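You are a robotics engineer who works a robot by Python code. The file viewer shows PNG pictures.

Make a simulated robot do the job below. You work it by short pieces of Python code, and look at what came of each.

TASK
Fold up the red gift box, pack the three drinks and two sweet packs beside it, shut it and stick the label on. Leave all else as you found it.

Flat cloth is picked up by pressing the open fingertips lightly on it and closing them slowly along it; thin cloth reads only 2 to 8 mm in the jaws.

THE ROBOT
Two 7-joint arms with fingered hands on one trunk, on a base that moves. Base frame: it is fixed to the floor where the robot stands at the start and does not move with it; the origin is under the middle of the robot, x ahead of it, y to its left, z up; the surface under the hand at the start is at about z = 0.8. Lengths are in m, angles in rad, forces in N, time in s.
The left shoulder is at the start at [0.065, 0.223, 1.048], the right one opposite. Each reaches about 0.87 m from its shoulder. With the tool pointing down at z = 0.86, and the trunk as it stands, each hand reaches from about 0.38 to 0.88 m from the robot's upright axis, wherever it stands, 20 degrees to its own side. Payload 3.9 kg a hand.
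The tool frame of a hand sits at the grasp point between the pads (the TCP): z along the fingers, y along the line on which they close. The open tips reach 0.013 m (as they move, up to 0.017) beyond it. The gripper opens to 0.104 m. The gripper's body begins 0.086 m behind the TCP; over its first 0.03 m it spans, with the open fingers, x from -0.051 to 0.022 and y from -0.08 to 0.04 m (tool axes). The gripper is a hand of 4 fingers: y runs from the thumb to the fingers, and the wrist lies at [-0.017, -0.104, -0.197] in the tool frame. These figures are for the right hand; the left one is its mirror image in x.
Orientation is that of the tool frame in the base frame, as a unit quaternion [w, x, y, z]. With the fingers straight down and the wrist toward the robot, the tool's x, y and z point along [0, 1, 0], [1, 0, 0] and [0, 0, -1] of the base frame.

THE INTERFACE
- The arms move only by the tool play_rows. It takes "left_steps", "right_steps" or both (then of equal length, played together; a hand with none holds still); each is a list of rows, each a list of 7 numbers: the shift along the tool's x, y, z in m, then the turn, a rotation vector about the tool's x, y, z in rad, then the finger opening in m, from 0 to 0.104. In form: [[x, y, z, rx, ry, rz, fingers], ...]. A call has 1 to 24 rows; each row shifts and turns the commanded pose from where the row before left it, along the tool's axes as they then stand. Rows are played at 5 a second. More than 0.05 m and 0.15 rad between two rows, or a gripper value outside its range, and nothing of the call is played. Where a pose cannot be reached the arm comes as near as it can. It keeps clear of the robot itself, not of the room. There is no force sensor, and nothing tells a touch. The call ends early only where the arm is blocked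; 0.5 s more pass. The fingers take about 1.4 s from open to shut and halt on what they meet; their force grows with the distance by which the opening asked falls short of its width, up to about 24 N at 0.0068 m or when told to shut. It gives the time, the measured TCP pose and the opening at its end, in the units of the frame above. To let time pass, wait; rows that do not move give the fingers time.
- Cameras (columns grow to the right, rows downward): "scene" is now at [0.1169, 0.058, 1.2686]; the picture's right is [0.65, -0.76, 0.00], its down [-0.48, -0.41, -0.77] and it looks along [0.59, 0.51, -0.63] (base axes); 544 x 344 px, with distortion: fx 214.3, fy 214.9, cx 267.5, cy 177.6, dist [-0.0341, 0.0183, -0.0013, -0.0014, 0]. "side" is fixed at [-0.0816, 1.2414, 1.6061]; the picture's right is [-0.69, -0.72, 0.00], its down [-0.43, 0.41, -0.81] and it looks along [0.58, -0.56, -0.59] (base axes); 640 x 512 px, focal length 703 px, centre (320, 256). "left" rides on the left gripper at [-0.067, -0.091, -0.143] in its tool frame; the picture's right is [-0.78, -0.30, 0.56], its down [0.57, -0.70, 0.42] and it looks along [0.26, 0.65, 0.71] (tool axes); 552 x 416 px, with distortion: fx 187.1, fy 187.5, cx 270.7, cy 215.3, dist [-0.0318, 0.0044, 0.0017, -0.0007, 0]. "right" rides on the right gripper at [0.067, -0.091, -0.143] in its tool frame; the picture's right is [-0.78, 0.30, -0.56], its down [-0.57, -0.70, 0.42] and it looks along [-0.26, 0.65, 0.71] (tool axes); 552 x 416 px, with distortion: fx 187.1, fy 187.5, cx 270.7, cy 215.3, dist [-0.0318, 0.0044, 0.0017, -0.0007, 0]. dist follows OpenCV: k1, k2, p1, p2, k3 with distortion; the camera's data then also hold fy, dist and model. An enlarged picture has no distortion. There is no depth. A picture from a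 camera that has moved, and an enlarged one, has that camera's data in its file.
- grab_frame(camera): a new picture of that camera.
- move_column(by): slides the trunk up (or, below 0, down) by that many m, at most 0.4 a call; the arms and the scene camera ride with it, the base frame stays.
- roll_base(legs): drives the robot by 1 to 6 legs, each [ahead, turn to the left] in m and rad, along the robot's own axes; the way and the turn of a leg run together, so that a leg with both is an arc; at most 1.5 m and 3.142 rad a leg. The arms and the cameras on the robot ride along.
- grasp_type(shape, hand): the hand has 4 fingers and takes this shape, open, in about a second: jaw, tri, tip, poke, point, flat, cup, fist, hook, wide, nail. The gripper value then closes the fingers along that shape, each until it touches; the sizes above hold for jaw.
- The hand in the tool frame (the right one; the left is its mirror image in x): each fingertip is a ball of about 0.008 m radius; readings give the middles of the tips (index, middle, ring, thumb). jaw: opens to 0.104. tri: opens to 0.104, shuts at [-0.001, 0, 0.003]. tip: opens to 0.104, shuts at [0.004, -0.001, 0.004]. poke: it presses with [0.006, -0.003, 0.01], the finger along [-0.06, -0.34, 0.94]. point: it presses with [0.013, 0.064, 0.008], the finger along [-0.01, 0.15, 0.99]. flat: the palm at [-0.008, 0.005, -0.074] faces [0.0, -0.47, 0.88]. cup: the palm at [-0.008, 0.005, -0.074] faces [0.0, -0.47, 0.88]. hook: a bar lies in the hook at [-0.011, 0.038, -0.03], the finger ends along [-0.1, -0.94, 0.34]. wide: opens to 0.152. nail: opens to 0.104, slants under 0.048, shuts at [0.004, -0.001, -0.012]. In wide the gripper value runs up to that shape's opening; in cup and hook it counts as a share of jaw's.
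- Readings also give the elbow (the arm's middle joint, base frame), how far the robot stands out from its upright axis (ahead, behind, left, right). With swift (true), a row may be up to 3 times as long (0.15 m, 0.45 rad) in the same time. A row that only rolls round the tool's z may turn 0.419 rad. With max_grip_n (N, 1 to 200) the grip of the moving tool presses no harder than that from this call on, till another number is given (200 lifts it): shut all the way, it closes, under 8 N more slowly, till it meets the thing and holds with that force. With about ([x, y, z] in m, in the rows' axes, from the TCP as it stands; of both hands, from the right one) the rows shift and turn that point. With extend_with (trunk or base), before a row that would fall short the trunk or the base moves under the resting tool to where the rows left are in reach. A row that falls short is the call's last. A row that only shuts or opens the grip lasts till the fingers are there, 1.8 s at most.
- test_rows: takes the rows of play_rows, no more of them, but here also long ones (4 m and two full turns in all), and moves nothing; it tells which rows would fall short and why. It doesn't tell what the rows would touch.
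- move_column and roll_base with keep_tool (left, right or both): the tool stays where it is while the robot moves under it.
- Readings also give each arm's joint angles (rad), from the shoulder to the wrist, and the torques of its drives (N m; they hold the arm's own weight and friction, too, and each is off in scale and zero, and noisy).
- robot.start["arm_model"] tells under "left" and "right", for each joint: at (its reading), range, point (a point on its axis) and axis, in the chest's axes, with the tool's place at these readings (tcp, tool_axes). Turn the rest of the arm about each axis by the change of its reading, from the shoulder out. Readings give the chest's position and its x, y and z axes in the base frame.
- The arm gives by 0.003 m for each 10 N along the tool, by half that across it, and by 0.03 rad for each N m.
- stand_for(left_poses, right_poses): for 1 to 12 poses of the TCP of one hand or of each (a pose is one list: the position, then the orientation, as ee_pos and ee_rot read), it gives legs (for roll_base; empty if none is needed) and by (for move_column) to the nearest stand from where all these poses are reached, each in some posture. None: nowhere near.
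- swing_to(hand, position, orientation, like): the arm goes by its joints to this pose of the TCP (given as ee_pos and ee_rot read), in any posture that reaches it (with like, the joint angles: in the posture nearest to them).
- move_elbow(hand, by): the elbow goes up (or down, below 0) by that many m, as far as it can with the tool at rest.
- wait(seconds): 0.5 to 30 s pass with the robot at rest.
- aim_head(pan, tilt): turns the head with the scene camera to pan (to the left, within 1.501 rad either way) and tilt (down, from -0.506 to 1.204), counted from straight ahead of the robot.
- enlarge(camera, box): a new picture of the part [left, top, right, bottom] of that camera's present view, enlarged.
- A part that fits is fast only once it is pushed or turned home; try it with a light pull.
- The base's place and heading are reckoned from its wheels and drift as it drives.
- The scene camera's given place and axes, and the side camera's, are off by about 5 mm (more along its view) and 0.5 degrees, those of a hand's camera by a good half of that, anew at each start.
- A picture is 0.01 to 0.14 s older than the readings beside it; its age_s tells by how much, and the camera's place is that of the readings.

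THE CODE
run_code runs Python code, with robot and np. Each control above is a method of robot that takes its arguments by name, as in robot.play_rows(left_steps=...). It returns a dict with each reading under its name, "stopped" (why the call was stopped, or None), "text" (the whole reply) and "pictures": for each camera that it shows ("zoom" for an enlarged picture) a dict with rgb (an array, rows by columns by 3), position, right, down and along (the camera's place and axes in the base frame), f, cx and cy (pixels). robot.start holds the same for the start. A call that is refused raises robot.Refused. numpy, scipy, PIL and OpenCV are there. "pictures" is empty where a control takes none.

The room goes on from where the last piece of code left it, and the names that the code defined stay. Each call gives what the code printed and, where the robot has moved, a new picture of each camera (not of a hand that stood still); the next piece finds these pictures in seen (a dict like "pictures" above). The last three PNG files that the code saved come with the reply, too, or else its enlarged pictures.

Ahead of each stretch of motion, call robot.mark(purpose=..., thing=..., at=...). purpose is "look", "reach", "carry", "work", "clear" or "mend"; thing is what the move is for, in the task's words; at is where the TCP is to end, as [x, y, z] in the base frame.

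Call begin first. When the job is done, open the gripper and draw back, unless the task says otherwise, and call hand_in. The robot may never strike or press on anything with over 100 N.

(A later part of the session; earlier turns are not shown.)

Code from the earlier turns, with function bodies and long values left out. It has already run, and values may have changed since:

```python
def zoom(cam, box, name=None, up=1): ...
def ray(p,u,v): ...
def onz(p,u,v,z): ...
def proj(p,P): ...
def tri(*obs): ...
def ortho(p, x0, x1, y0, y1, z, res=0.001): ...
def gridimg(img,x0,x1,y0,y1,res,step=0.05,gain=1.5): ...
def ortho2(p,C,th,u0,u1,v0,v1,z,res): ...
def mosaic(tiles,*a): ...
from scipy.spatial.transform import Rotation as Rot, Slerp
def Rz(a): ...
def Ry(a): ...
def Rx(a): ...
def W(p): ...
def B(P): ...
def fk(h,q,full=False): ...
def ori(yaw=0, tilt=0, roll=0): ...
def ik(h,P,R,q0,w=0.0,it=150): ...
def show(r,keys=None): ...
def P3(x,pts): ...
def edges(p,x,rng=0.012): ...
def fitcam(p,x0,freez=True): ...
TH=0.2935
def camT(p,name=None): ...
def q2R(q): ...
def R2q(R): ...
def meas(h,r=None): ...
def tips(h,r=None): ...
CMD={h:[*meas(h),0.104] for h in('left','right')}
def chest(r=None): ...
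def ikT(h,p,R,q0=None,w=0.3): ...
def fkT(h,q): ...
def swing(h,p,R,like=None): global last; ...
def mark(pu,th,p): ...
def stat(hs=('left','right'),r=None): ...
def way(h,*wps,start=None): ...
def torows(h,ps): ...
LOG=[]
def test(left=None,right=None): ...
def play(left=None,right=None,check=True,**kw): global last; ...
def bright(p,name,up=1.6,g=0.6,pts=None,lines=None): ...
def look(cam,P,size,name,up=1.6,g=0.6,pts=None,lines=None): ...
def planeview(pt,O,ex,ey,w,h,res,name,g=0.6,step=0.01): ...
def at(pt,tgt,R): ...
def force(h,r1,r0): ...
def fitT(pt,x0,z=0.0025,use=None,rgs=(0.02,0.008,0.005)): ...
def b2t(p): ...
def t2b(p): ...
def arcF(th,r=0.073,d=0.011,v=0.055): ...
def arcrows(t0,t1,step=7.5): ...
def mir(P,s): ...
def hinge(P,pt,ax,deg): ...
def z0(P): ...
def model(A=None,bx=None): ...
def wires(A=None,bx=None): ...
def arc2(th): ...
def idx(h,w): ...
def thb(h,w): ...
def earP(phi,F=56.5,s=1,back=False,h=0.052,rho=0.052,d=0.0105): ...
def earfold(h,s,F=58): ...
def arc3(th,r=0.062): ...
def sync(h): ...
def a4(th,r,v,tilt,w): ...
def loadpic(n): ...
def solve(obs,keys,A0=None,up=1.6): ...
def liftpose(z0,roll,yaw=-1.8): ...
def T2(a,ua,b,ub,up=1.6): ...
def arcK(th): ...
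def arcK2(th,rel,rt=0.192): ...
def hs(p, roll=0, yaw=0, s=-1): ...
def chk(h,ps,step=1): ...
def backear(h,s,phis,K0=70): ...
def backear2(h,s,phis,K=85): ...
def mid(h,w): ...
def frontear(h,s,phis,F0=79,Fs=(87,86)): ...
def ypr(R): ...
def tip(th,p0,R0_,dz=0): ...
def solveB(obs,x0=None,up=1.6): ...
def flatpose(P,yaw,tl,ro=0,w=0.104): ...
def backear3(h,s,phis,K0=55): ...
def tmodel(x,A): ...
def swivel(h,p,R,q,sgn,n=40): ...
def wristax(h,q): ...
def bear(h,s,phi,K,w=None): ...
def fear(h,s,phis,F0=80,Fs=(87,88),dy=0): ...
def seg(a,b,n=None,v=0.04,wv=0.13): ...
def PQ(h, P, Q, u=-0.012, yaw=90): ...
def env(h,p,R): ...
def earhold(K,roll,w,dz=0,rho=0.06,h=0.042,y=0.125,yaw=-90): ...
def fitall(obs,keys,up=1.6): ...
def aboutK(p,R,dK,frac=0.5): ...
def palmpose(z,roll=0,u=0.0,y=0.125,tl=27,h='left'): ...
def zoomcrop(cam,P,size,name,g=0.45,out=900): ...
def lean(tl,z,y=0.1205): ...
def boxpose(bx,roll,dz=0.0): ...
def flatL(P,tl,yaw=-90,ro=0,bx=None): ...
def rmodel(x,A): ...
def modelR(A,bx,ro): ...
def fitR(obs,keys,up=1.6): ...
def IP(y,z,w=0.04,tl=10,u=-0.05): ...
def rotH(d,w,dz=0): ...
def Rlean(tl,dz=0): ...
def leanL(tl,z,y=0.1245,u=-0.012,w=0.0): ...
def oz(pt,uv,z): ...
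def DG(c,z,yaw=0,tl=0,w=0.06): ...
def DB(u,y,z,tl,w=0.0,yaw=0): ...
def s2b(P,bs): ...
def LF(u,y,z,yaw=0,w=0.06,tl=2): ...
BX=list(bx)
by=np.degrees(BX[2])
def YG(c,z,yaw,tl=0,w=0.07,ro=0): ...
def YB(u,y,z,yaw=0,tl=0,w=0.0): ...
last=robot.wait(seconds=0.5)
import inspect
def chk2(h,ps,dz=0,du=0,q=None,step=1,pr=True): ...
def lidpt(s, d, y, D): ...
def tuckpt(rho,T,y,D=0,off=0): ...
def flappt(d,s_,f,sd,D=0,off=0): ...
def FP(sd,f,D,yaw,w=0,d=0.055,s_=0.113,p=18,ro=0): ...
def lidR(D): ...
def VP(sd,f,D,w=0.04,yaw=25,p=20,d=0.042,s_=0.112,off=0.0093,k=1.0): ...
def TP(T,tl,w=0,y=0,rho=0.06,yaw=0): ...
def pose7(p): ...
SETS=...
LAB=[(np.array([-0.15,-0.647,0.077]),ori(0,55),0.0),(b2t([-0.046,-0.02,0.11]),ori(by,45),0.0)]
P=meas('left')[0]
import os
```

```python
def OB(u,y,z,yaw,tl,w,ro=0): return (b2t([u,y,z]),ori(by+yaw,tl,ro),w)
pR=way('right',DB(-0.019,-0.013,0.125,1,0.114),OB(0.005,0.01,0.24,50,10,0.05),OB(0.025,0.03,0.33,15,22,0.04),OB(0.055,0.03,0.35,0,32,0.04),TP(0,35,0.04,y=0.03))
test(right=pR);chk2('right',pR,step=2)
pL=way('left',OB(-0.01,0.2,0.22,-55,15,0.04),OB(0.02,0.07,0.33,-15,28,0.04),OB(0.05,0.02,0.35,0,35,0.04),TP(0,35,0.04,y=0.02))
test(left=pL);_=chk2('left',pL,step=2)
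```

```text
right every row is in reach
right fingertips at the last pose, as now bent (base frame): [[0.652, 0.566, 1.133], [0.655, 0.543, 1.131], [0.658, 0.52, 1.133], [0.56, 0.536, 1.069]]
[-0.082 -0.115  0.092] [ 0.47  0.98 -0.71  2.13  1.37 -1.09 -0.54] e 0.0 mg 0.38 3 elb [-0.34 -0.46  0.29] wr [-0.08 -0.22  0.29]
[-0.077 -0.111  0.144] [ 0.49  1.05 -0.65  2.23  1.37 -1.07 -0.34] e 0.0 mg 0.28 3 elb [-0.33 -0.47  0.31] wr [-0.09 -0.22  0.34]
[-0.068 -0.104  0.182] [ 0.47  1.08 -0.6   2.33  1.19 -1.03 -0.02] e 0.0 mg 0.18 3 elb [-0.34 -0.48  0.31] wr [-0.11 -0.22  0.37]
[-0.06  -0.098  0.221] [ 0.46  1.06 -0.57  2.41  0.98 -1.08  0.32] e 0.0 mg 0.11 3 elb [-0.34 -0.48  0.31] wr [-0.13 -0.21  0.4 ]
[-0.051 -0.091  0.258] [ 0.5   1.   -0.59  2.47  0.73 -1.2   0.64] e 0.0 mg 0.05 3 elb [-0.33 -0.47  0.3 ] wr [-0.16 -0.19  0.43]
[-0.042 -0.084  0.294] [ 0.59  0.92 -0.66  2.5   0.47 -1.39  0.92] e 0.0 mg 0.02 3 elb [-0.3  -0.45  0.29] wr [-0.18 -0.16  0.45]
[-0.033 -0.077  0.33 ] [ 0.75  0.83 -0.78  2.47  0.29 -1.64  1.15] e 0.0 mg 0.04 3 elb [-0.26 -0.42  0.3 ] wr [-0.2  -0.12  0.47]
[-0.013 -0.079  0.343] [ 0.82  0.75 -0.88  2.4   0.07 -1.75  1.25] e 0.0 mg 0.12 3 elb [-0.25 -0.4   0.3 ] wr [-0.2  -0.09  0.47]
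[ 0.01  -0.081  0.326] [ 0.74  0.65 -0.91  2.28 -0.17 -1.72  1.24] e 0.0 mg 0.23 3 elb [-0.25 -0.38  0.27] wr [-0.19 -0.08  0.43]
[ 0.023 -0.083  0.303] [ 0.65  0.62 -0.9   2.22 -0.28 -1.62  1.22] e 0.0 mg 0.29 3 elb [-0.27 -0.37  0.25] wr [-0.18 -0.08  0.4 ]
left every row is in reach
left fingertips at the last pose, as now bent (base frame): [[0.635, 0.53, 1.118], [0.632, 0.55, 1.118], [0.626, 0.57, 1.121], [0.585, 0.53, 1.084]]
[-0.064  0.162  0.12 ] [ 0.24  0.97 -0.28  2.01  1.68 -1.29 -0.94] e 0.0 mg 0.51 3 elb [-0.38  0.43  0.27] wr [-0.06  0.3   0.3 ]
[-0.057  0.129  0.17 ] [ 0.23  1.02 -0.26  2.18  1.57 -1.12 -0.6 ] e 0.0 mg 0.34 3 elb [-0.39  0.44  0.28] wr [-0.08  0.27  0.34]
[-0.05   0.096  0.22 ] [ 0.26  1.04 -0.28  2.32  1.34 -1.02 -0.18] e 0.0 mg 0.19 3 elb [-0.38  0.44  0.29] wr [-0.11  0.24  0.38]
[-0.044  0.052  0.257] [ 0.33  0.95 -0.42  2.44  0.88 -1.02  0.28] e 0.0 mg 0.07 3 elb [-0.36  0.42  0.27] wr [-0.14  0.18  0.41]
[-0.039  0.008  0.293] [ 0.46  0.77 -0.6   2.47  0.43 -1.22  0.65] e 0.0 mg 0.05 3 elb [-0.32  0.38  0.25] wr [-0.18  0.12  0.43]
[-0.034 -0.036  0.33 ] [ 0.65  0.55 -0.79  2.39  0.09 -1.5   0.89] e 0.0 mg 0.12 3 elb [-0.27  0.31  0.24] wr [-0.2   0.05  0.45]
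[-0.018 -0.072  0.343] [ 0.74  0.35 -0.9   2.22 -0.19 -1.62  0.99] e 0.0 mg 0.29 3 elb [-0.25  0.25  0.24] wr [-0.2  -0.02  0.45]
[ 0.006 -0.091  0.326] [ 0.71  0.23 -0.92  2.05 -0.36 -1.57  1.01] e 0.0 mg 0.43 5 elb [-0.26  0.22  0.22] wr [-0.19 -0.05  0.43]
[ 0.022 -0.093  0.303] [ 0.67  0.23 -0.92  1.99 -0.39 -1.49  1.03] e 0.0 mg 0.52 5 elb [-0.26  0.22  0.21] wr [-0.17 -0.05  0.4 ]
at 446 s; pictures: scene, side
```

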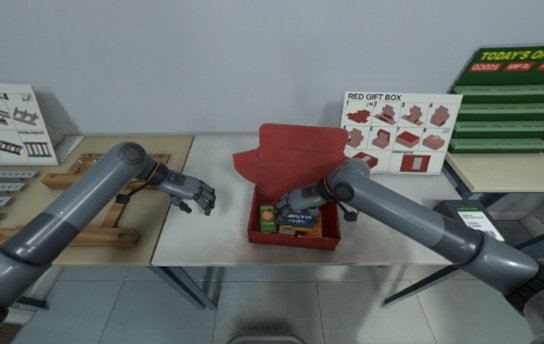

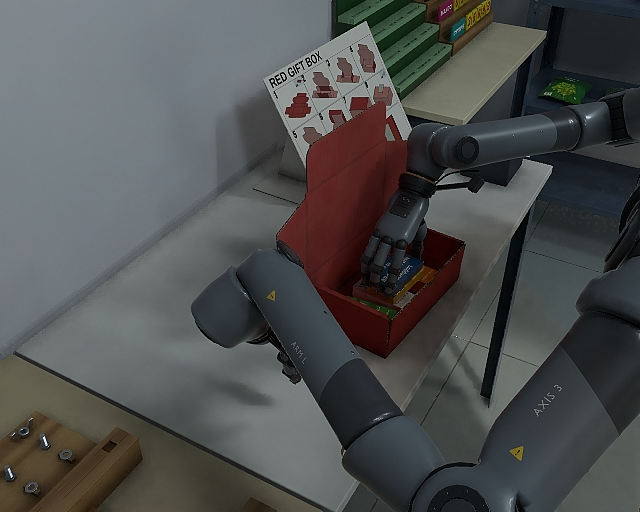

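```python
def hmodel(h,w):
    s=1 if h=='right' else -1;k=min(w/0.104,1.2);S=[]
    a=np.radians(33-23*k);b=np.radians(42-40*k)
    for n,x0,x1,xm,dz in(('i',.007,.012,.013,0),('m',-.011,-.011,-.012,0),('r',-.03,-.035,-.037,-.004)):
        x=x0+(x1-x0)*k;t=np.array([x,w/2+.008,.004+dz]);d=t+0.02*np.array([0,np.sin(a),-np.cos(a)]);p=np.array([(x+xm)/2,0.032+0.032*k**0.8,-0.04-0.004*k]);m=np.array([xm,.022,-.083])
        S+=[(n+'tip',t,.008),(n+'dip',d,.0105),(n+'mid',(d+p)/2,.009),(n+'pip',p,.0115),(n+'prox',(p+m)/2,.01),(n+'mcp',m,.012)]
    t=np.array([0,-w/2-.009,.003]);ip=t+0.028*np.array([0,-np.sin(b),-np.cos(b)]);mc=np.array([0,-.043-.012*k,-.052]);bs=np.array([0,-.04,-.085])
    S+=[('ttip',t,.0085),('tdist',(t+ip)/2,.0088),('tip_',ip,.011),('tprox',(ip+mc)/2,.011),('tmcp',mc,.014),('tbase',bs,.02)]
    S+=[('palm',np.array([x,y,z]),r) for x in(0.003,-.03) for y,z,r in((.005,-.097,.02),(-.02,-.118,.022))]+[('heel',np.array([-.015,-.05,-.145]),.036),('wrist',np.array([-.017,-.104,-.197]),.05),('cam',np.array([.067,-.091,-.143]),.025)]
    return [(n,p*[s,1,1],r) for n,p,r in S]
def pdist(P,poly):
    n=np.cross(poly[1]-poly[0],poly[-1]-poly[0]);n/=np.linalg.norm(n);A=poly;Bq=np.roll(poly,-1,0);E=Bq-A
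    t=np.clip(((P[:,None]-A)*E).sum(2)/(E*E).sum(1),0,1);de=np.linalg.norm(P[:,None]-A-t[...,None]*E,axis=2).min(1)
    sg=np.cross(E,P[:,None]-A)@n;ins=(sg>=-1e-5).all(1)|(sg<=1e-5).all(1)
    return np.where(ins,np.abs((P-poly[0])@n),de)
def clear(h,ps,A=None,top=3,step=1,skip=(),thr=0.012):
    for i,(p,R,w) in enumerate(ps):
        if i%step and i!=len(ps)-1:continue
        M=model(A[i] if isinstance(A,list) else A);S=hmodel(h,w);P=p+np.array([x[1] for x in S])@R.T;r=np.array([x[2] for x in S]);res=[]
        for k,poly in M.items():
            if k.startswith('ear') or k=='floor':continue
            d=pdist(P,poly)-r-0.00125
            res+=[(round(d[j]*1000,1),S[j][0],k) for j in np.argsort(d)[:3] if d[j]<thr and (S[j][0],k) not in skip]
        print(i,np.round(t2b(p),3),round(w,3),[(float(a),b,c) for a,b,c in sorted(res)[:top]],'low',round((P[:,2]-r).min(),3))
def FPRE(sd,f0,back=0.055,w=0.045,yaw=-20):
    p,R,_=FP(sd,f0,0,yaw);return (p-back*R[:,2],R,w)
pre=FPRE(-1,5,w=0.104);Rv=DB(0,0,0,1)[1]
def slerp(A,Bm,t): return A@Rot.from_rotvec(Rot.from_matrix(A.T@Bm).as_rotvec()*t).as_matrix()
pR=way('right',DB(-0.019,-0.013,0.125,1,0.114),(b2t([-0.015,-0.13,0.175]),slerp(Rv,pre[1],0.35),0.11),(b2t([0.01,-0.215,0.205]),slerp(Rv,pre[1],0.75),0.104),pre)
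test(right=pR);chk2('right',pR,step=3);clear('right',pR,step=2)
pL=way('left',OB(0.04,0.25,0.24,-50,14,0.04),OB(0.07,0.15,0.335,-15,22,0.04),OB(0.055,0.03,0.342,0,33,0.04),TP(0,35,0.04,y=0.01,rho=0.057))
test(left=pL);_=chk2('left',pL,step=3);clear('left',pL,step=2);print(len(pR),len(pL))
```

```text
right every row is in reach
right fingertips at the last pose, as now bent (base frame): [[0.688, 0.292, 1.022], [0.685, 0.286, 1.0], [0.683, 0.276, 0.979], [0.573, 0.305, 1.012]]
[-0.082 -0.115  0.092] [ 0.47  0.98 -0.71  2.13  1.37 -1.09 -0.54] e 0.0 mg 0.38 3 elb [-0.34 -0.46  0.29] wr [-0.08 -0.22  0.29]
[-0.085 -0.154  0.142] [ 0.33  1.14 -0.48  2.2   1.61 -1.02 -0.47] e 0.0 mg 0.32 3 elb [-0.37 -0.5   0.31] wr [-0.09 -0.29  0.32]
[-0.089 -0.212  0.167] [-0.01  1.15 -0.09  2.18  1.83 -0.97 -0.44] e 0.0 mg 0.33 3 elb [-0.44 -0.51  0.31] wr [-0.12 -0.38  0.31]
[-0.086 -0.256  0.184] [-0.21  0.96  0.18  2.15  1.85 -1.02 -0.29] e 0.0 mg 0.36 3 elb [-0.49 -0.48  0.26] wr [-0.15 -0.44  0.29]
[-0.079 -0.294  0.196] [-0.3   0.75  0.34  2.15  1.78 -1.04 -0.06] e 0.0 mg 0.37 3 elb [-0.53 -0.45  0.23] wr [-0.18 -0.48  0.28]
[-0.065 -0.321  0.207] [-0.33  0.58  0.41  2.18  1.63 -0.98  0.23] e 0.0 mg 0.34 3 elb [-0.54 -0.41  0.2 ] wr [-0.2  -0.49  0.27]
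[-0.036 -0.327  0.211] [-0.32  0.47  0.35  2.22  1.36 -0.86  0.61] e 0.0 mg 0.3 3 elb [-0.54 -0.38  0.18] wr [-0.21 -0.47  0.26]
[-0.027 -0.33   0.213] [-0.32  0.44  0.33  2.23  1.24 -0.83  0.75] e 0.0 mg 0.28 3 elb [-0.54 -0.38  0.18] wr [-0.21 -0.46  0.26]
0 [-0.019 -0.013  0.092] 0.057 [] low 0.08
2 [-0.018 -0.032  0.133] 0.113 [] low 0.116
4 [-0.017 -0.072  0.15 ] 0.112 [] low 0.126
6 [-0.016 -0.111  0.167] 0.111 [] low 0.137
8 [-0.011 -0.142  0.179] 0.109 [(3.3, 'rpip', 'flapR'), (8.3, 'rmid', 'flapR'), (9.4, 'rdip', 'flapR')] low 0.148
10 [-0.004 -0.166  0.188] 0.107 [(-5.1, 'rmid', 'flapR'), (-4.7, 'rpip', 'flapR'), (-4.3, 'rdip', 'flapR')] low 0.156
12 [ 0.003 -0.191  0.196] 0.106 [(-6.1, 'rtip', 'flapR'), (0.2, 'mdip', 'flapR'), (4.0, 'rdip', 'flapR')] low 0.167
14 [ 0.01  -0.215  0.205] 0.104 [] low 0.18
16 [ 0.03  -0.217  0.208] 0.104 [] low 0.179
18 [ 0.049 -0.22   0.211] 0.104 [] low 0.174
19 [ 0.059 -0.221  0.213] 0.104 [] low 0.172
left every row is in reach
left fingertips at the last pose, as now bent (base frame): [[0.637, 0.52, 1.114], [0.634, 0.54, 1.115], [0.628, 0.561, 1.118], [0.587, 0.52, 1.081]]
[-0.056  0.172  0.119] [ 0.27  0.97 -0.28  1.96  1.69 -1.31 -0.97] e 0.0 mg 0.55 3 elb [-0.38  0.43  0.27] wr [-0.05  0.31  0.3 ]
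[-0.019  0.153  0.192] [ 0.31  1.04 -0.25  2.09  1.59 -1.12 -0.54] e 0.0 mg 0.43 3 elb [-0.37  0.44  0.29] wr [-0.06  0.29  0.36]
[0.009 0.12  0.259] [ 0.41  1.08 -0.32  2.22  1.24 -1.    0.04] e 0.0 mg 0.29 3 elb [-0.35  0.44  0.31] wr [-0.08  0.25  0.42]
[0.021 0.058 0.316] [ 0.62  0.95 -0.54  2.32  0.65 -1.19  0.71] e 0.0 mg 0.19 3 elb [-0.3   0.41  0.31] wr [-0.12  0.15  0.46]
[ 0.01  -0.021  0.338] [ 0.86  0.72 -0.87  2.29  0.19 -1.49  1.13] e 0.0 mg 0.22 3 elb [-0.23  0.34  0.31] wr [-0.16  0.04  0.46]
[ 0.009 -0.091  0.321] [ 0.92  0.44 -1.07  2.09 -0.15 -1.62  1.27] e 0.0 mg 0.39 5 elb [-0.21  0.26  0.28] wr [-0.18 -0.05  0.43]
[ 0.021 -0.103  0.3  ] [ 0.88  0.4  -1.09  2.01 -0.23 -1.55  1.28] e 0.0 mg 0.46 5 elb [-0.22  0.25  0.27] wr [-0.17 -0.06  0.4 ]
0 [-0.024  0.275  0.119] 0.043 [] low 0.103
2 [0.001 0.265 0.167] 0.042 [] low 0.15
4 [0.027 0.255 0.216] 0.041 [] low 0.198
6 [0.046 0.23  0.259] 0.04 [] low 0.24
8 [0.058 0.19  0.297] 0.04 [] low 0.276
10 [0.07  0.15  0.335] 0.04 [] low 0.313
12 [0.063 0.09  0.338] 0.04 [] low 0.314
14 [0.055 0.03  0.342] 0.04 [] low 0.315
16 [0.082 0.01  0.3  ] 0.04 [(12.0, 'idip', 'tuck'), (12.0, 'mdip', 'tuck')] low 0.272
20 17
at 446 s; pictures: scene, side
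```

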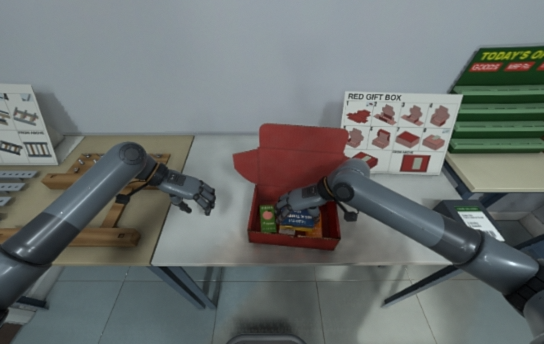

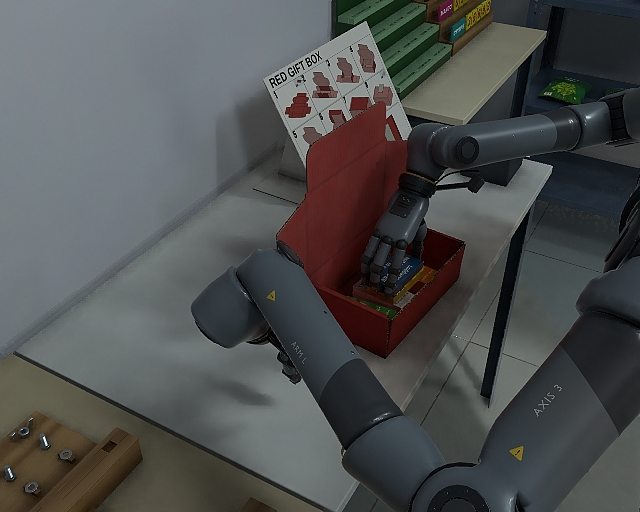

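```python
mark('clear','milk toffee sweet pack',b2t([-0.019,-0.013,0.125]))
play(right=[DB(-0.019,-0.013,0.0595,1,0.114)]*2+way('right',DB(-0.019,-0.013,0.064,1,0.114)+(2,),start=DB(-0.019,-0.013,0.0595,1,0.114)))
stat(['right'])
look('side',b2t([0,0,0.05]),0.3,'a.png',lines=None);_=look('scene',b2t([0,0,0.06]),0.4,'b.png')
```

```text
right p [-0.0821 -0.1136  0.0638] dp mm [-0.4  1.  -0.2] dR [ 0.005 -0.001  0.001] w 0.11 wide q [ 0.43  0.95 -0.74  2.09  1.33 -1.05 -0.58] tq [11.23, 5.6, 7.56, 4.76, -0.27, 0.61, -0.04]
   tips [[-0.0876, -0.0516, 0.0631], [-0.0642, -0.0504, 0.064], [-0.0403, -0.0529, 0.0677], [-0.0896, -0.1803, 0.0645]]
at 447 s; pictures: scene, right, side, a.png, b.png
```

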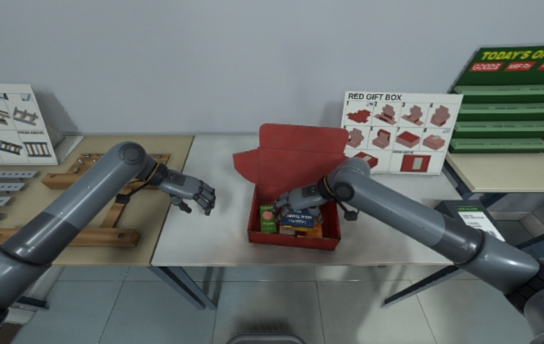

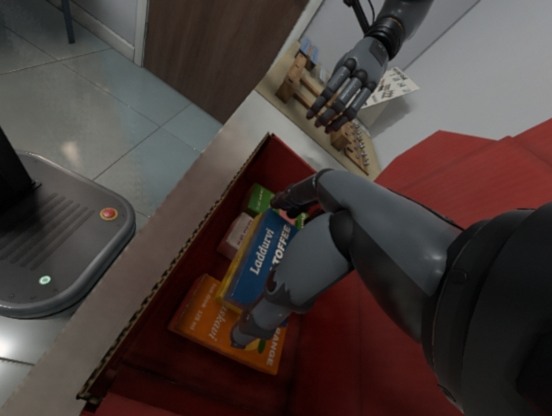

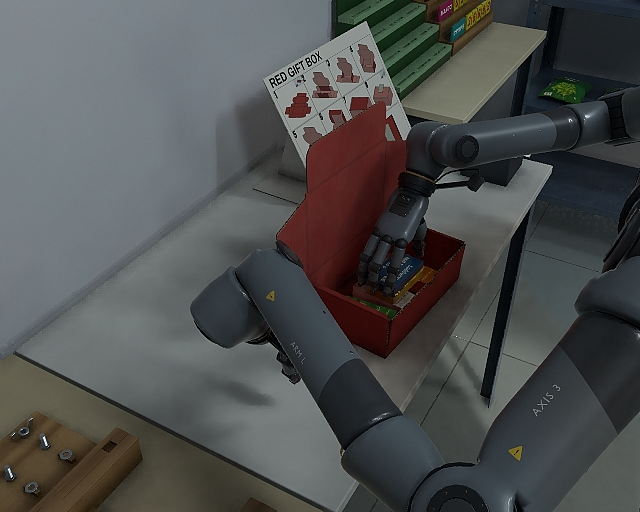

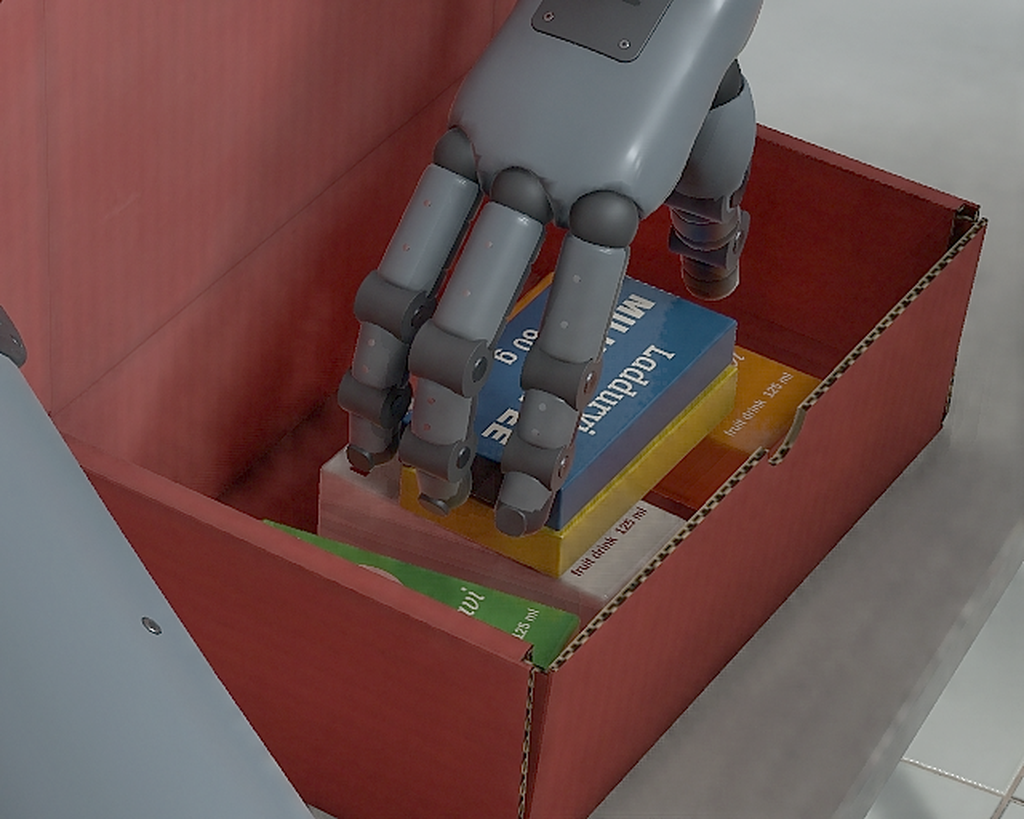

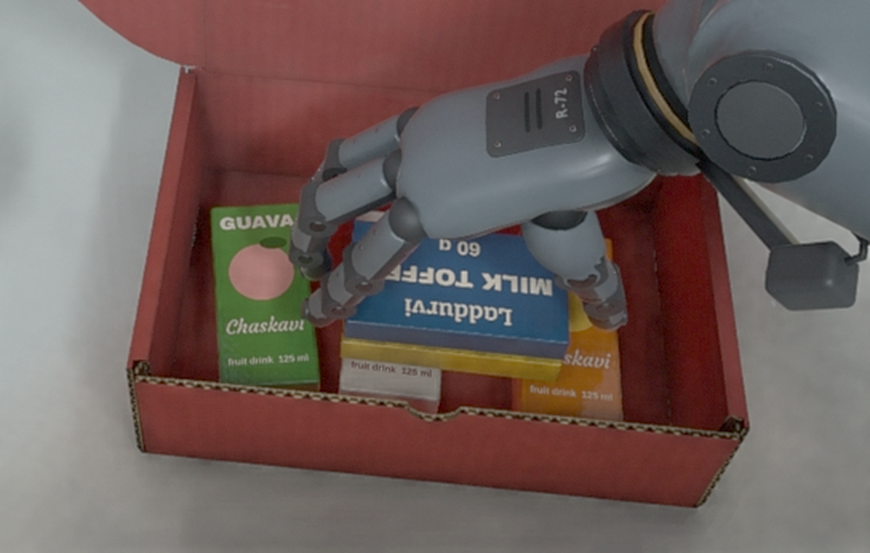

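```python
pre=FPRE(-1,5,w=0.07)
pR=way('right',DB(-0.019,-0.013,0.125,1,0.114),(b2t([-0.028,-0.14,0.175]),slerp(Rv,pre[1],0.35),0.07),(b2t([0.0,-0.232,0.205]),slerp(Rv,pre[1],0.75),0.07),pre)
clear('right',pR,step=2)
pL=way('left',OB(0.04,0.25,0.24,-50,14,0.04),OB(0.07,0.15,0.335,-15,22,0.04),OB(0.057,0.03,0.342,0,33,0.04),TP(0,35,0.036,y=0.01,rho=0.057)+(3,))
pL=[tuple(CMD['left'])]*(len(pR)-len(pL))+pL
print(len(pR),len(pL))
mark('reach','tuck of the box lid',pL[-1][0])
play(left=pL,right=pR)
last=robot.grasp_type(shape='jaw',hand='right');CMD['right'][2]=0.104
stat()
look('side',b2t([0.05,0,0.22]),0.5,'a.png',lines=wires());_=look('scene',b2t([0,0,0.12]),0.55,'b.png')
```

```text
0 [-0.019 -0.013  0.094] 0.114 [] low 0.082
2 [-0.02  -0.034  0.133] 0.107 [] low 0.117
4 [-0.024 -0.076  0.15 ] 0.092 [] low 0.128
6 [-0.027 -0.119  0.167] 0.077 [] low 0.142
8 [-0.024 -0.153  0.179] 0.07 [] low 0.154
10 [-0.016 -0.179  0.188] 0.07 [] low 0.162
12 [-0.008 -0.206  0.196] 0.07 [] low 0.172
14 [ 0.    -0.232  0.205] 0.07 [] low 0.18
16 [ 0.024 -0.228  0.208] 0.07 [] low 0.178
18 [ 0.047 -0.223  0.211] 0.07 [] low 0.175
19 [ 0.059 -0.221  0.213] 0.07 [] low 0.173
20 20
left p [ 0.0202 -0.1044  0.2999] dp mm [-0.6 -1.9 -0.1] dR [-0.     0.004 -0.008] w 0.0356 jaw q [ 0.84  0.36 -1.06  2.   -0.26 -1.54  1.23] tq [14.31, -0.07, 6.9, 4.92, -1.12, 0.39, 0.06]
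   tips [[0.0427, -0.1165, 0.3121], [0.0456, -0.0962, 0.3114], [0.0447, -0.0748, 0.3146], [0.0003, -0.1021, 0.2825]]
right p [-0.0259 -0.3305  0.2124] dp mm [ 0.8 -0.8 -0.6] dR [0.002 0.002 0.004] w 0.0941 jaw q [-0.55  1.42  0.17  2.18  2.28 -0.03  0.38] tq [5.13, 8.35, 8.54, 2.62, -0.41, 0.63, -0.18]
   tips [[0.0286, -0.3506, 0.222], [0.0268, -0.3555, 0.2007], [0.0217, -0.3656, 0.1789], [-0.0786, -0.3037, 0.2128]]
at 454 s; pictures: scene, right, left, side, a.png, b.png
```

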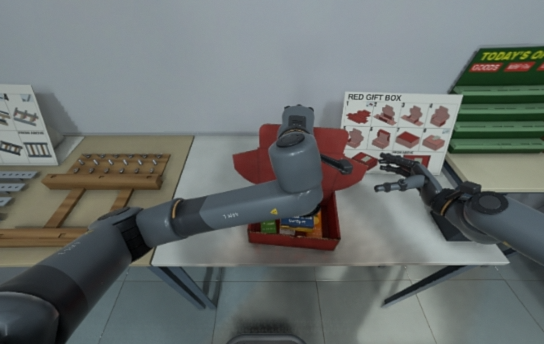

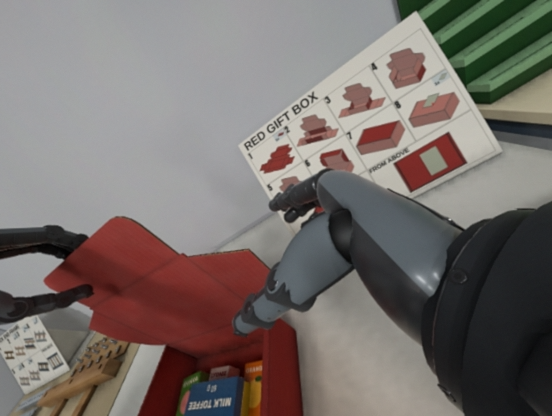

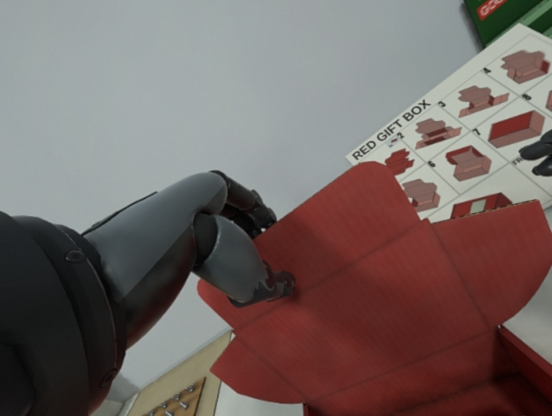

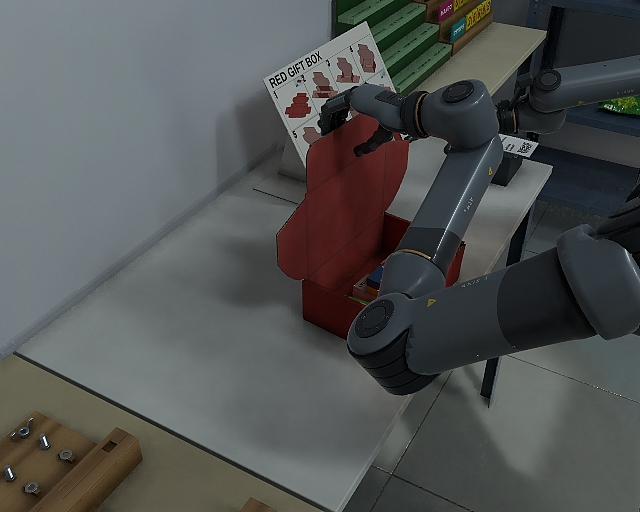

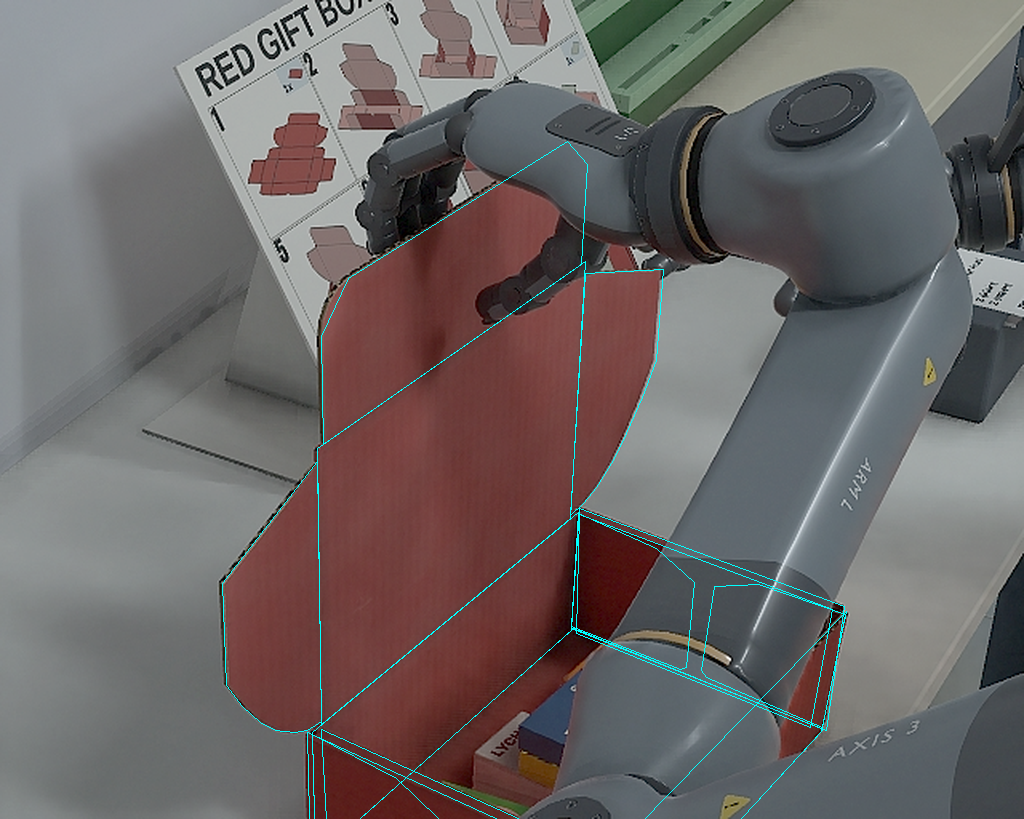

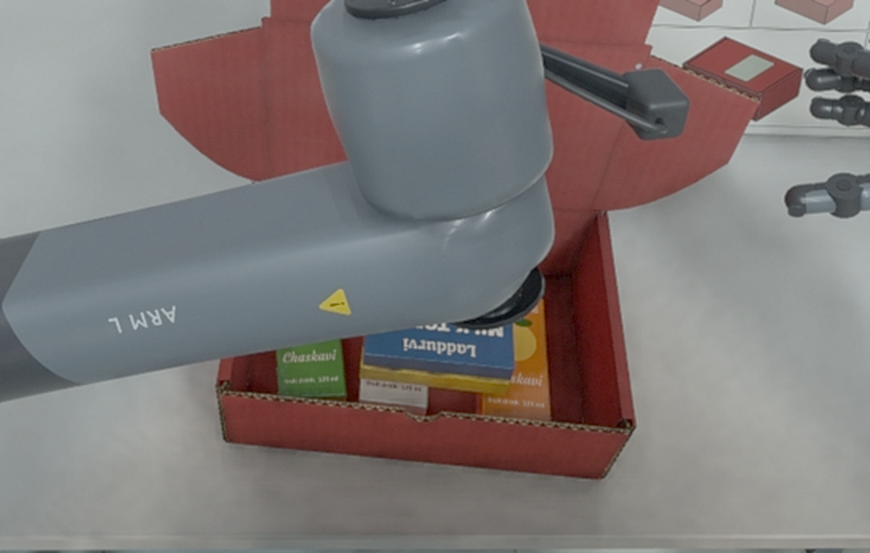

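```python
def tl_of(T): return np.interp(T,[0,28,90],[35,50,58])
arc=[TP(T,tl_of(T),0,y=0.01,rho=0.057) for T in np.arange(7,92,7.)]
test(left=arc);chk2('left',arc,step=4)
mark('work','tuck of the box lid',arc[-1][0])
play(left=[TP(0,35,0,y=0.01,rho=0.057)],max_grip_n=200);r0=last
stat(['left'])
play(left=arc[:5]);stat(['left']);print(force('left',last,r0))
a=look('side',b2t([0.05,0,0.25]),0.36,'a.png',lines=wires({'T':35}))
```

```text
left every row is in reach
left fingertips at the last pose, as now bent (base frame): [[0.572, 0.508, 1.063], [0.569, 0.528, 1.063], [0.561, 0.548, 1.065], [0.542, 0.512, 1.019]]
[ 0.014 -0.102  0.3  ] [ 0.77  0.35 -1.07  2.01 -0.39 -1.51  1.22] e 0.0 mg 0.5 5 elb [-0.24  0.25  0.24] wr [-0.19 -0.06  0.39]
[-0.012 -0.099  0.29 ] [ 0.49  0.27 -1.07  2.   -0.84 -1.3   1.2 ] e 0.0 mg 0.51 3 elb [-0.31  0.24  0.18] wr [-0.23 -0.06  0.33]
[-0.03  -0.097  0.269] [ 0.32  0.24 -1.06  1.98 -1.06 -1.17  1.24] e 0.0 mg 0.53 3 elb [-0.36  0.24  0.16] wr [-0.25 -0.06  0.3 ]
[-0.036 -0.096  0.242] [ 0.24  0.26 -1.07  1.92 -1.23 -1.09  1.38] e 0.0 mg 0.6 3 elb [-0.38  0.24  0.15] wr [-0.25 -0.06  0.26]
left p [ 0.0215 -0.1044  0.2982] dp mm [ 0.8 -1.8 -1.8] dR [ 0.001  0.013 -0.008] w 0.0 jaw q [ 0.84  0.36 -1.06  2.   -0.25 -1.54  1.23] tq [16.56, -0.27, 8.41, 5.29, -2.1, 0.69, 0.18]
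   tips [[0.0265, -0.1114, 0.2986], [0.0296, -0.095, 0.2995], [0.0311, -0.0757, 0.3006], [0.0157, -0.1035, 0.2913]]
left p [-0.0145 -0.0988  0.2923] dp mm [-2.7  0.2  2.6] dR [-0.003  0.011 -0.008] w 0.0 jaw q [ 0.77  0.45 -1.24  2.05 -0.64 -1.49  1.42] tq [11.46, 0.55, 5.82, 4.43, -0.74, -0.09, 0.0]
   tips [[-0.0099, -0.1058, 0.2943], [-0.0071, -0.0893, 0.2955], [-0.0058, -0.07, 0.2962], [-0.0182, -0.0982, 0.284]]
[ 5.6 -3.7  7.4]
at 460 s; pictures: scene, left, side, a.png
```

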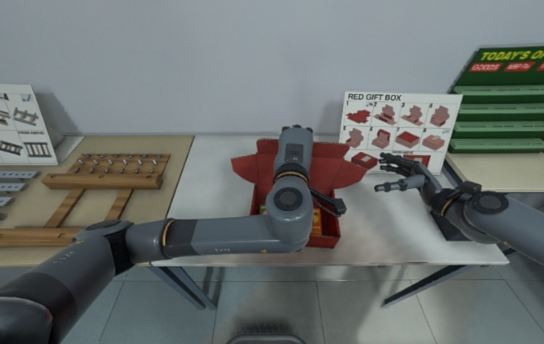

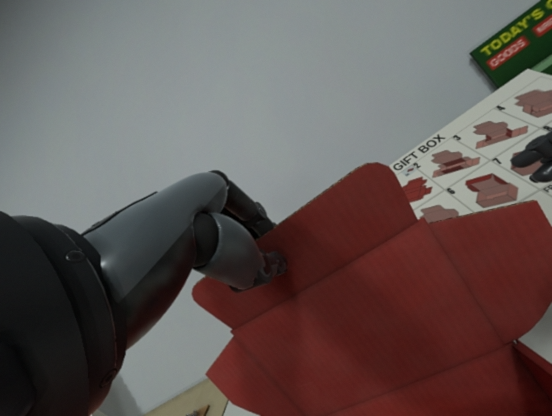

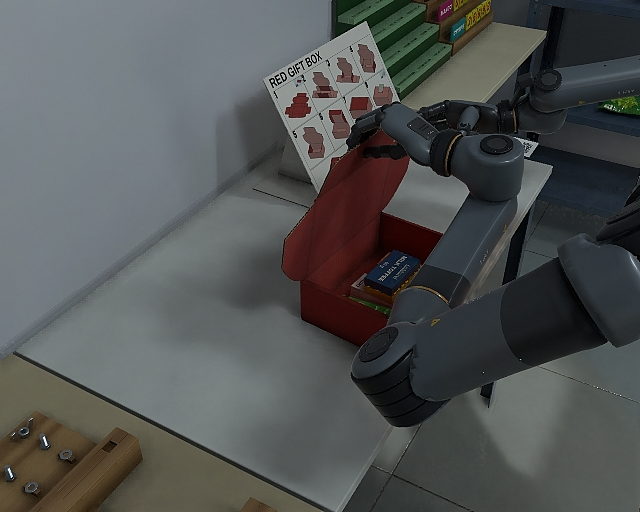

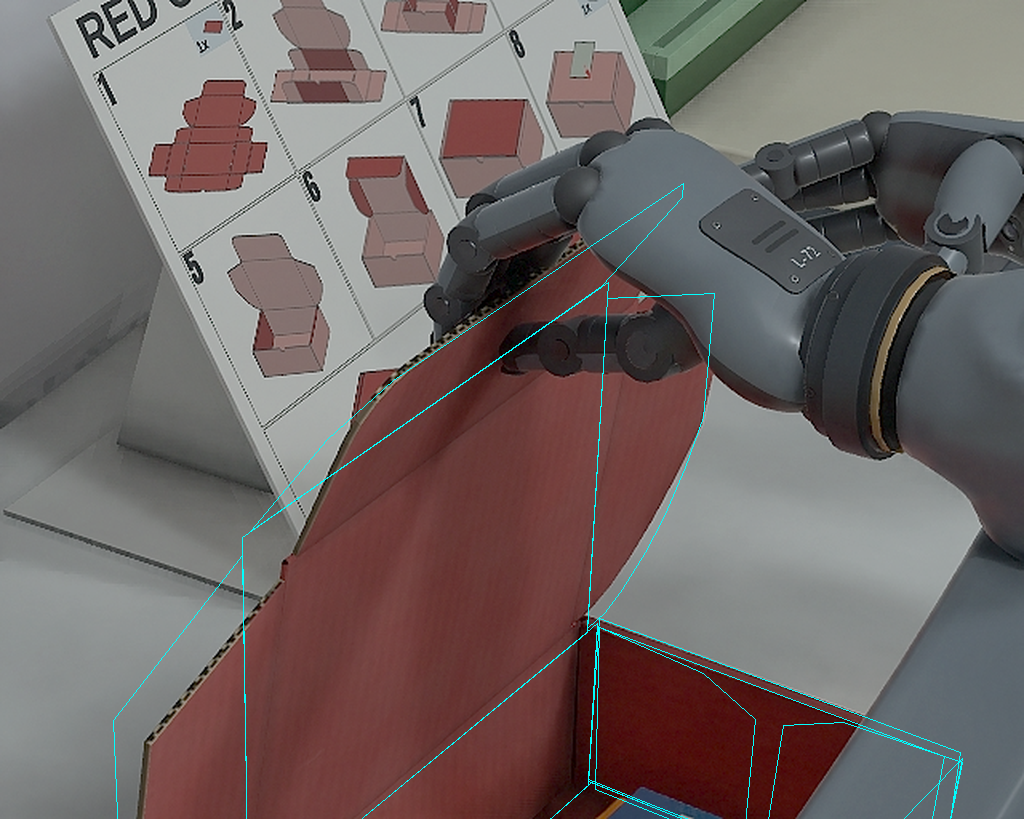

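```python
b=look('side',b2t([0.02,0.0,0.16]),0.5,'b.png',lines=wires({'T':12,'D':6.5}))
c=camT(robot.grab_frame(camera='left')['pictures']['left']);bright(c,'c.png',1.6,0.6,None,wires({'T':12,'D':6.5}))
print(t2b(meas('left')[0]))
for r in LOG[-3:]:print(r['left_joint torques'])
```

```text
[0.0461 0.0099 0.2923]
[13.83, -0.22, 6.8, 5.07, -1.13, 0.49, 0.03]
[16.56, -0.27, 8.41, 5.29, -2.1, 0.69, 0.18]
[11.46, 0.55, 5.82, 4.43, -0.74, -0.09, 0.0]
at 464 s; pictures: b.png, c.png
```

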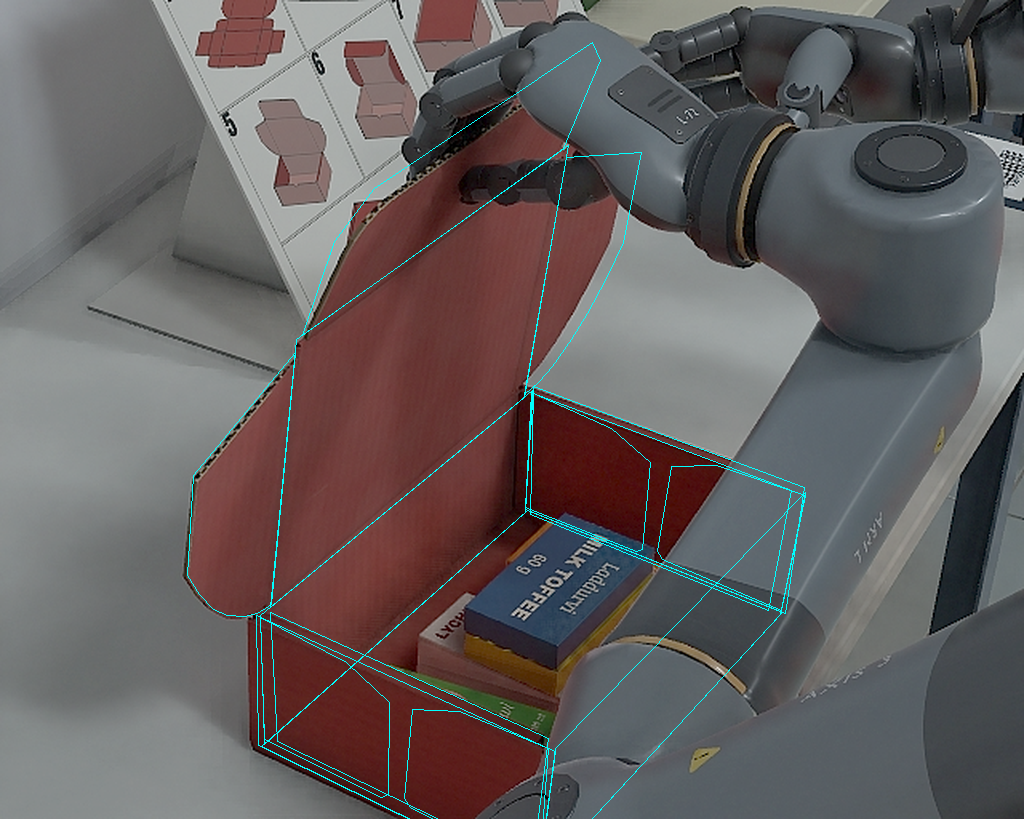

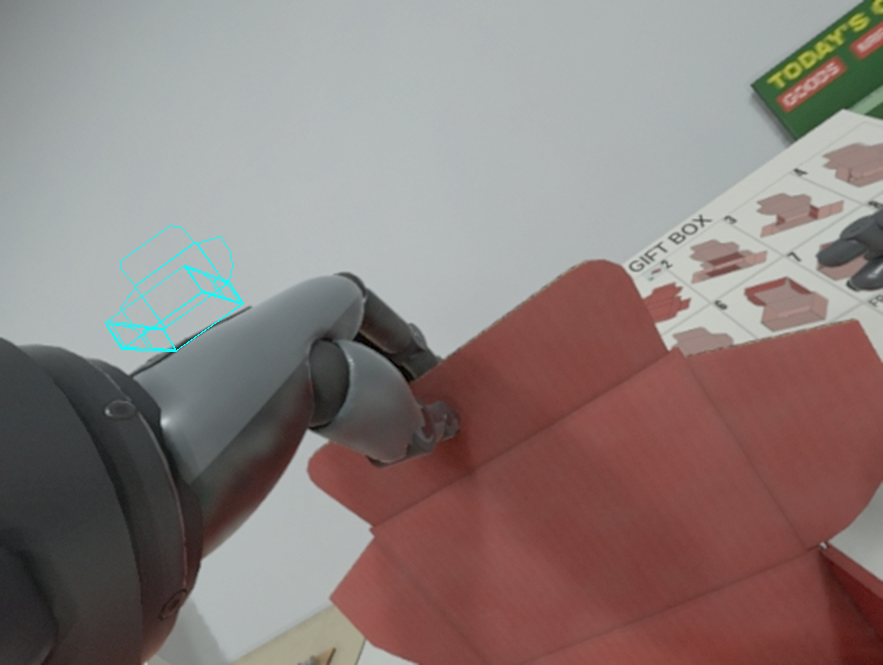

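```python
BX=[BX[0]+0.0055*np.cos(BX[2]),BX[1]+0.0055*np.sin(BX[2]),BX[2]+np.radians(0.7)];by=np.degrees(BX[2])
arc=[TP(T,tl,0,y=0.01,rho=rho) for T,tl,rho in((43,52,0.055),(47,53,0.052),(54,54,0.051),(61,55,0.051))]
print(t2b(CMD['left'][0]),[np.round(t2b(p[0]),4) for p in arc])
r1=last
play(left=arc);stat(['left']);print(force('left',last,r0))
a=look('side',b2t([0.02,0,0.18]),0.5,'a.png',lines=wires({'T':61}))
```

```text
[0.0434 0.0095 0.2897] [array([0.044 , 0.01  , 0.2832]), array([0.0435, 0.01  , 0.2785]), array([0.0402, 0.01  , 0.273 ]), array([0.0369, 0.01  , 0.2677])]
left p [-0.0205 -0.0984  0.2758] dp mm [-2.3 -0.5  8.1] dR [ 0.003 -0.01  -0.004] w 0.0 jaw q [ 0.75  0.46 -1.32  2.   -0.78 -1.48  1.51] tq [7.57, 1.03, 3.47, 2.64, 1.06, 0.14, 0.09]
   tips [[-0.014, -0.1054, 0.2785], [-0.0125, -0.088, 0.2803], [-0.015, -0.0681, 0.2834], [-0.0223, -0.0983, 0.2701]]
[ 5.8 -3.  15.4]
at 467 s; pictures: scene, left, side, a.png
```

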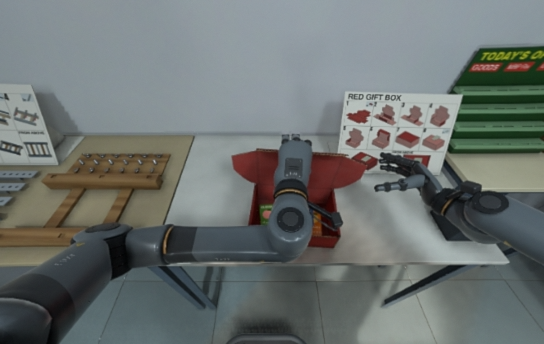

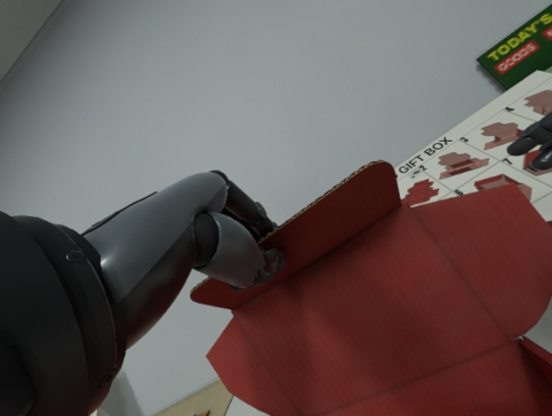

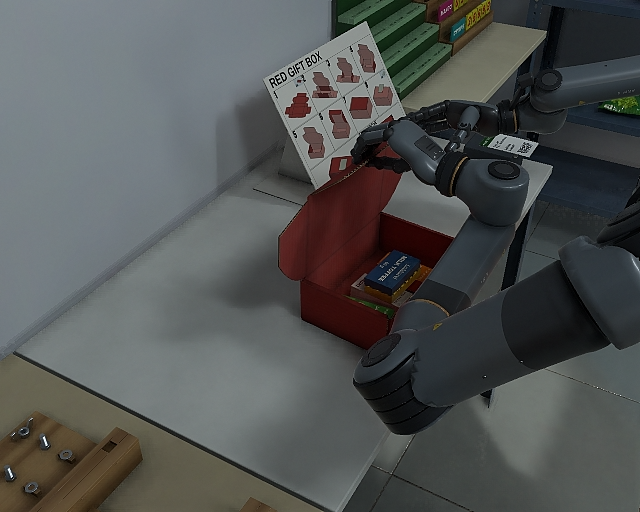

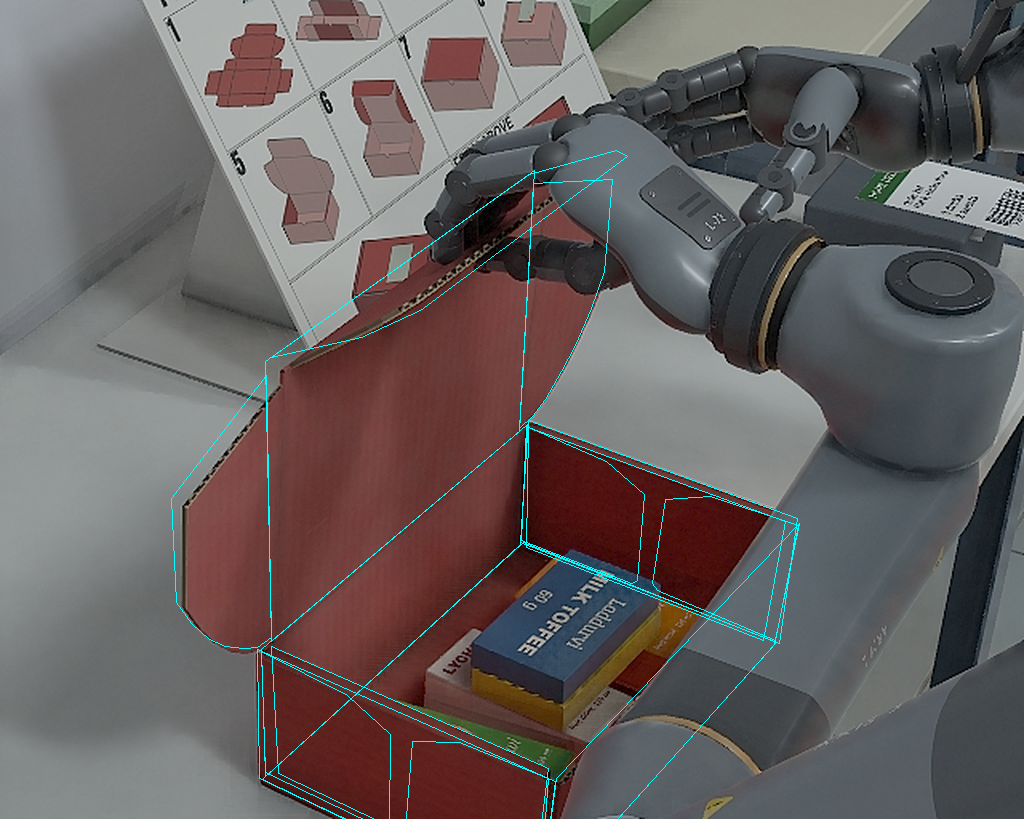

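```python
arc=[TP(T,tl,0,y=0.01,rho=rho) for T,tl,rho in((68,57,0.0495),(75,59,0.0485),(82,61,0.048),(89,63,0.048),(96,64.5,0.0475),(102,66,0.0475))]
print([np.round(t2b(p[0]),4) for p in arc]);chk2('left',arc,step=5)
play(left=arc);stat(['left']);print(force('left',last,r0),t2b(meas('left')[0]))
a=look('side',b2t([0.02,0,0.18]),0.5,'a.png',lines=wires({'T':95}))
```

```text
[array([0.0356, 0.01  , 0.2615]), array([0.0347, 0.01  , 0.2556]), array([0.034 , 0.01  , 0.2497]), array([0.0335, 0.01  , 0.2438]), array([0.0343, 0.01  , 0.238 ]), array([0.035 , 0.01  , 0.2331])]
[-0.02  -0.098  0.262] [ 0.63  0.42 -1.26  1.95 -0.91 -1.39  1.5 ] e 0.0 mg 0.57 3 elb [-0.28  0.27  0.21] wr [-0.24 -0.06  0.28]
[-0.02  -0.098  0.233] [ 0.36  0.33 -1.13  1.78 -1.34 -1.14  1.62] e 0.0 mg 0.73 1 elb [-0.35  0.26  0.17] wr [-0.24 -0.06  0.22]
left p [-0.0246 -0.0988  0.2465] dp mm [-4.6 -1.1 13.4] dR [-0.003 -0.035 -0.008] w 0.0006 jaw q [ 0.72  0.48 -1.43  1.83 -1.09 -1.46  1.75] tq [3.76, 1.05, -0.35, 0.98, 3.1, 0.69, -0.08]
   tips [[-0.0186, -0.1069, 0.2522], [-0.0166, -0.0887, 0.2537], [-0.0207, -0.0683, 0.2544], [-0.0257, -0.099, 0.2394]]
[ 7.6 -4.5 25.1] [0.0306 0.0085 0.2465]
at 472 s; pictures: scene, left, side, a.png
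```

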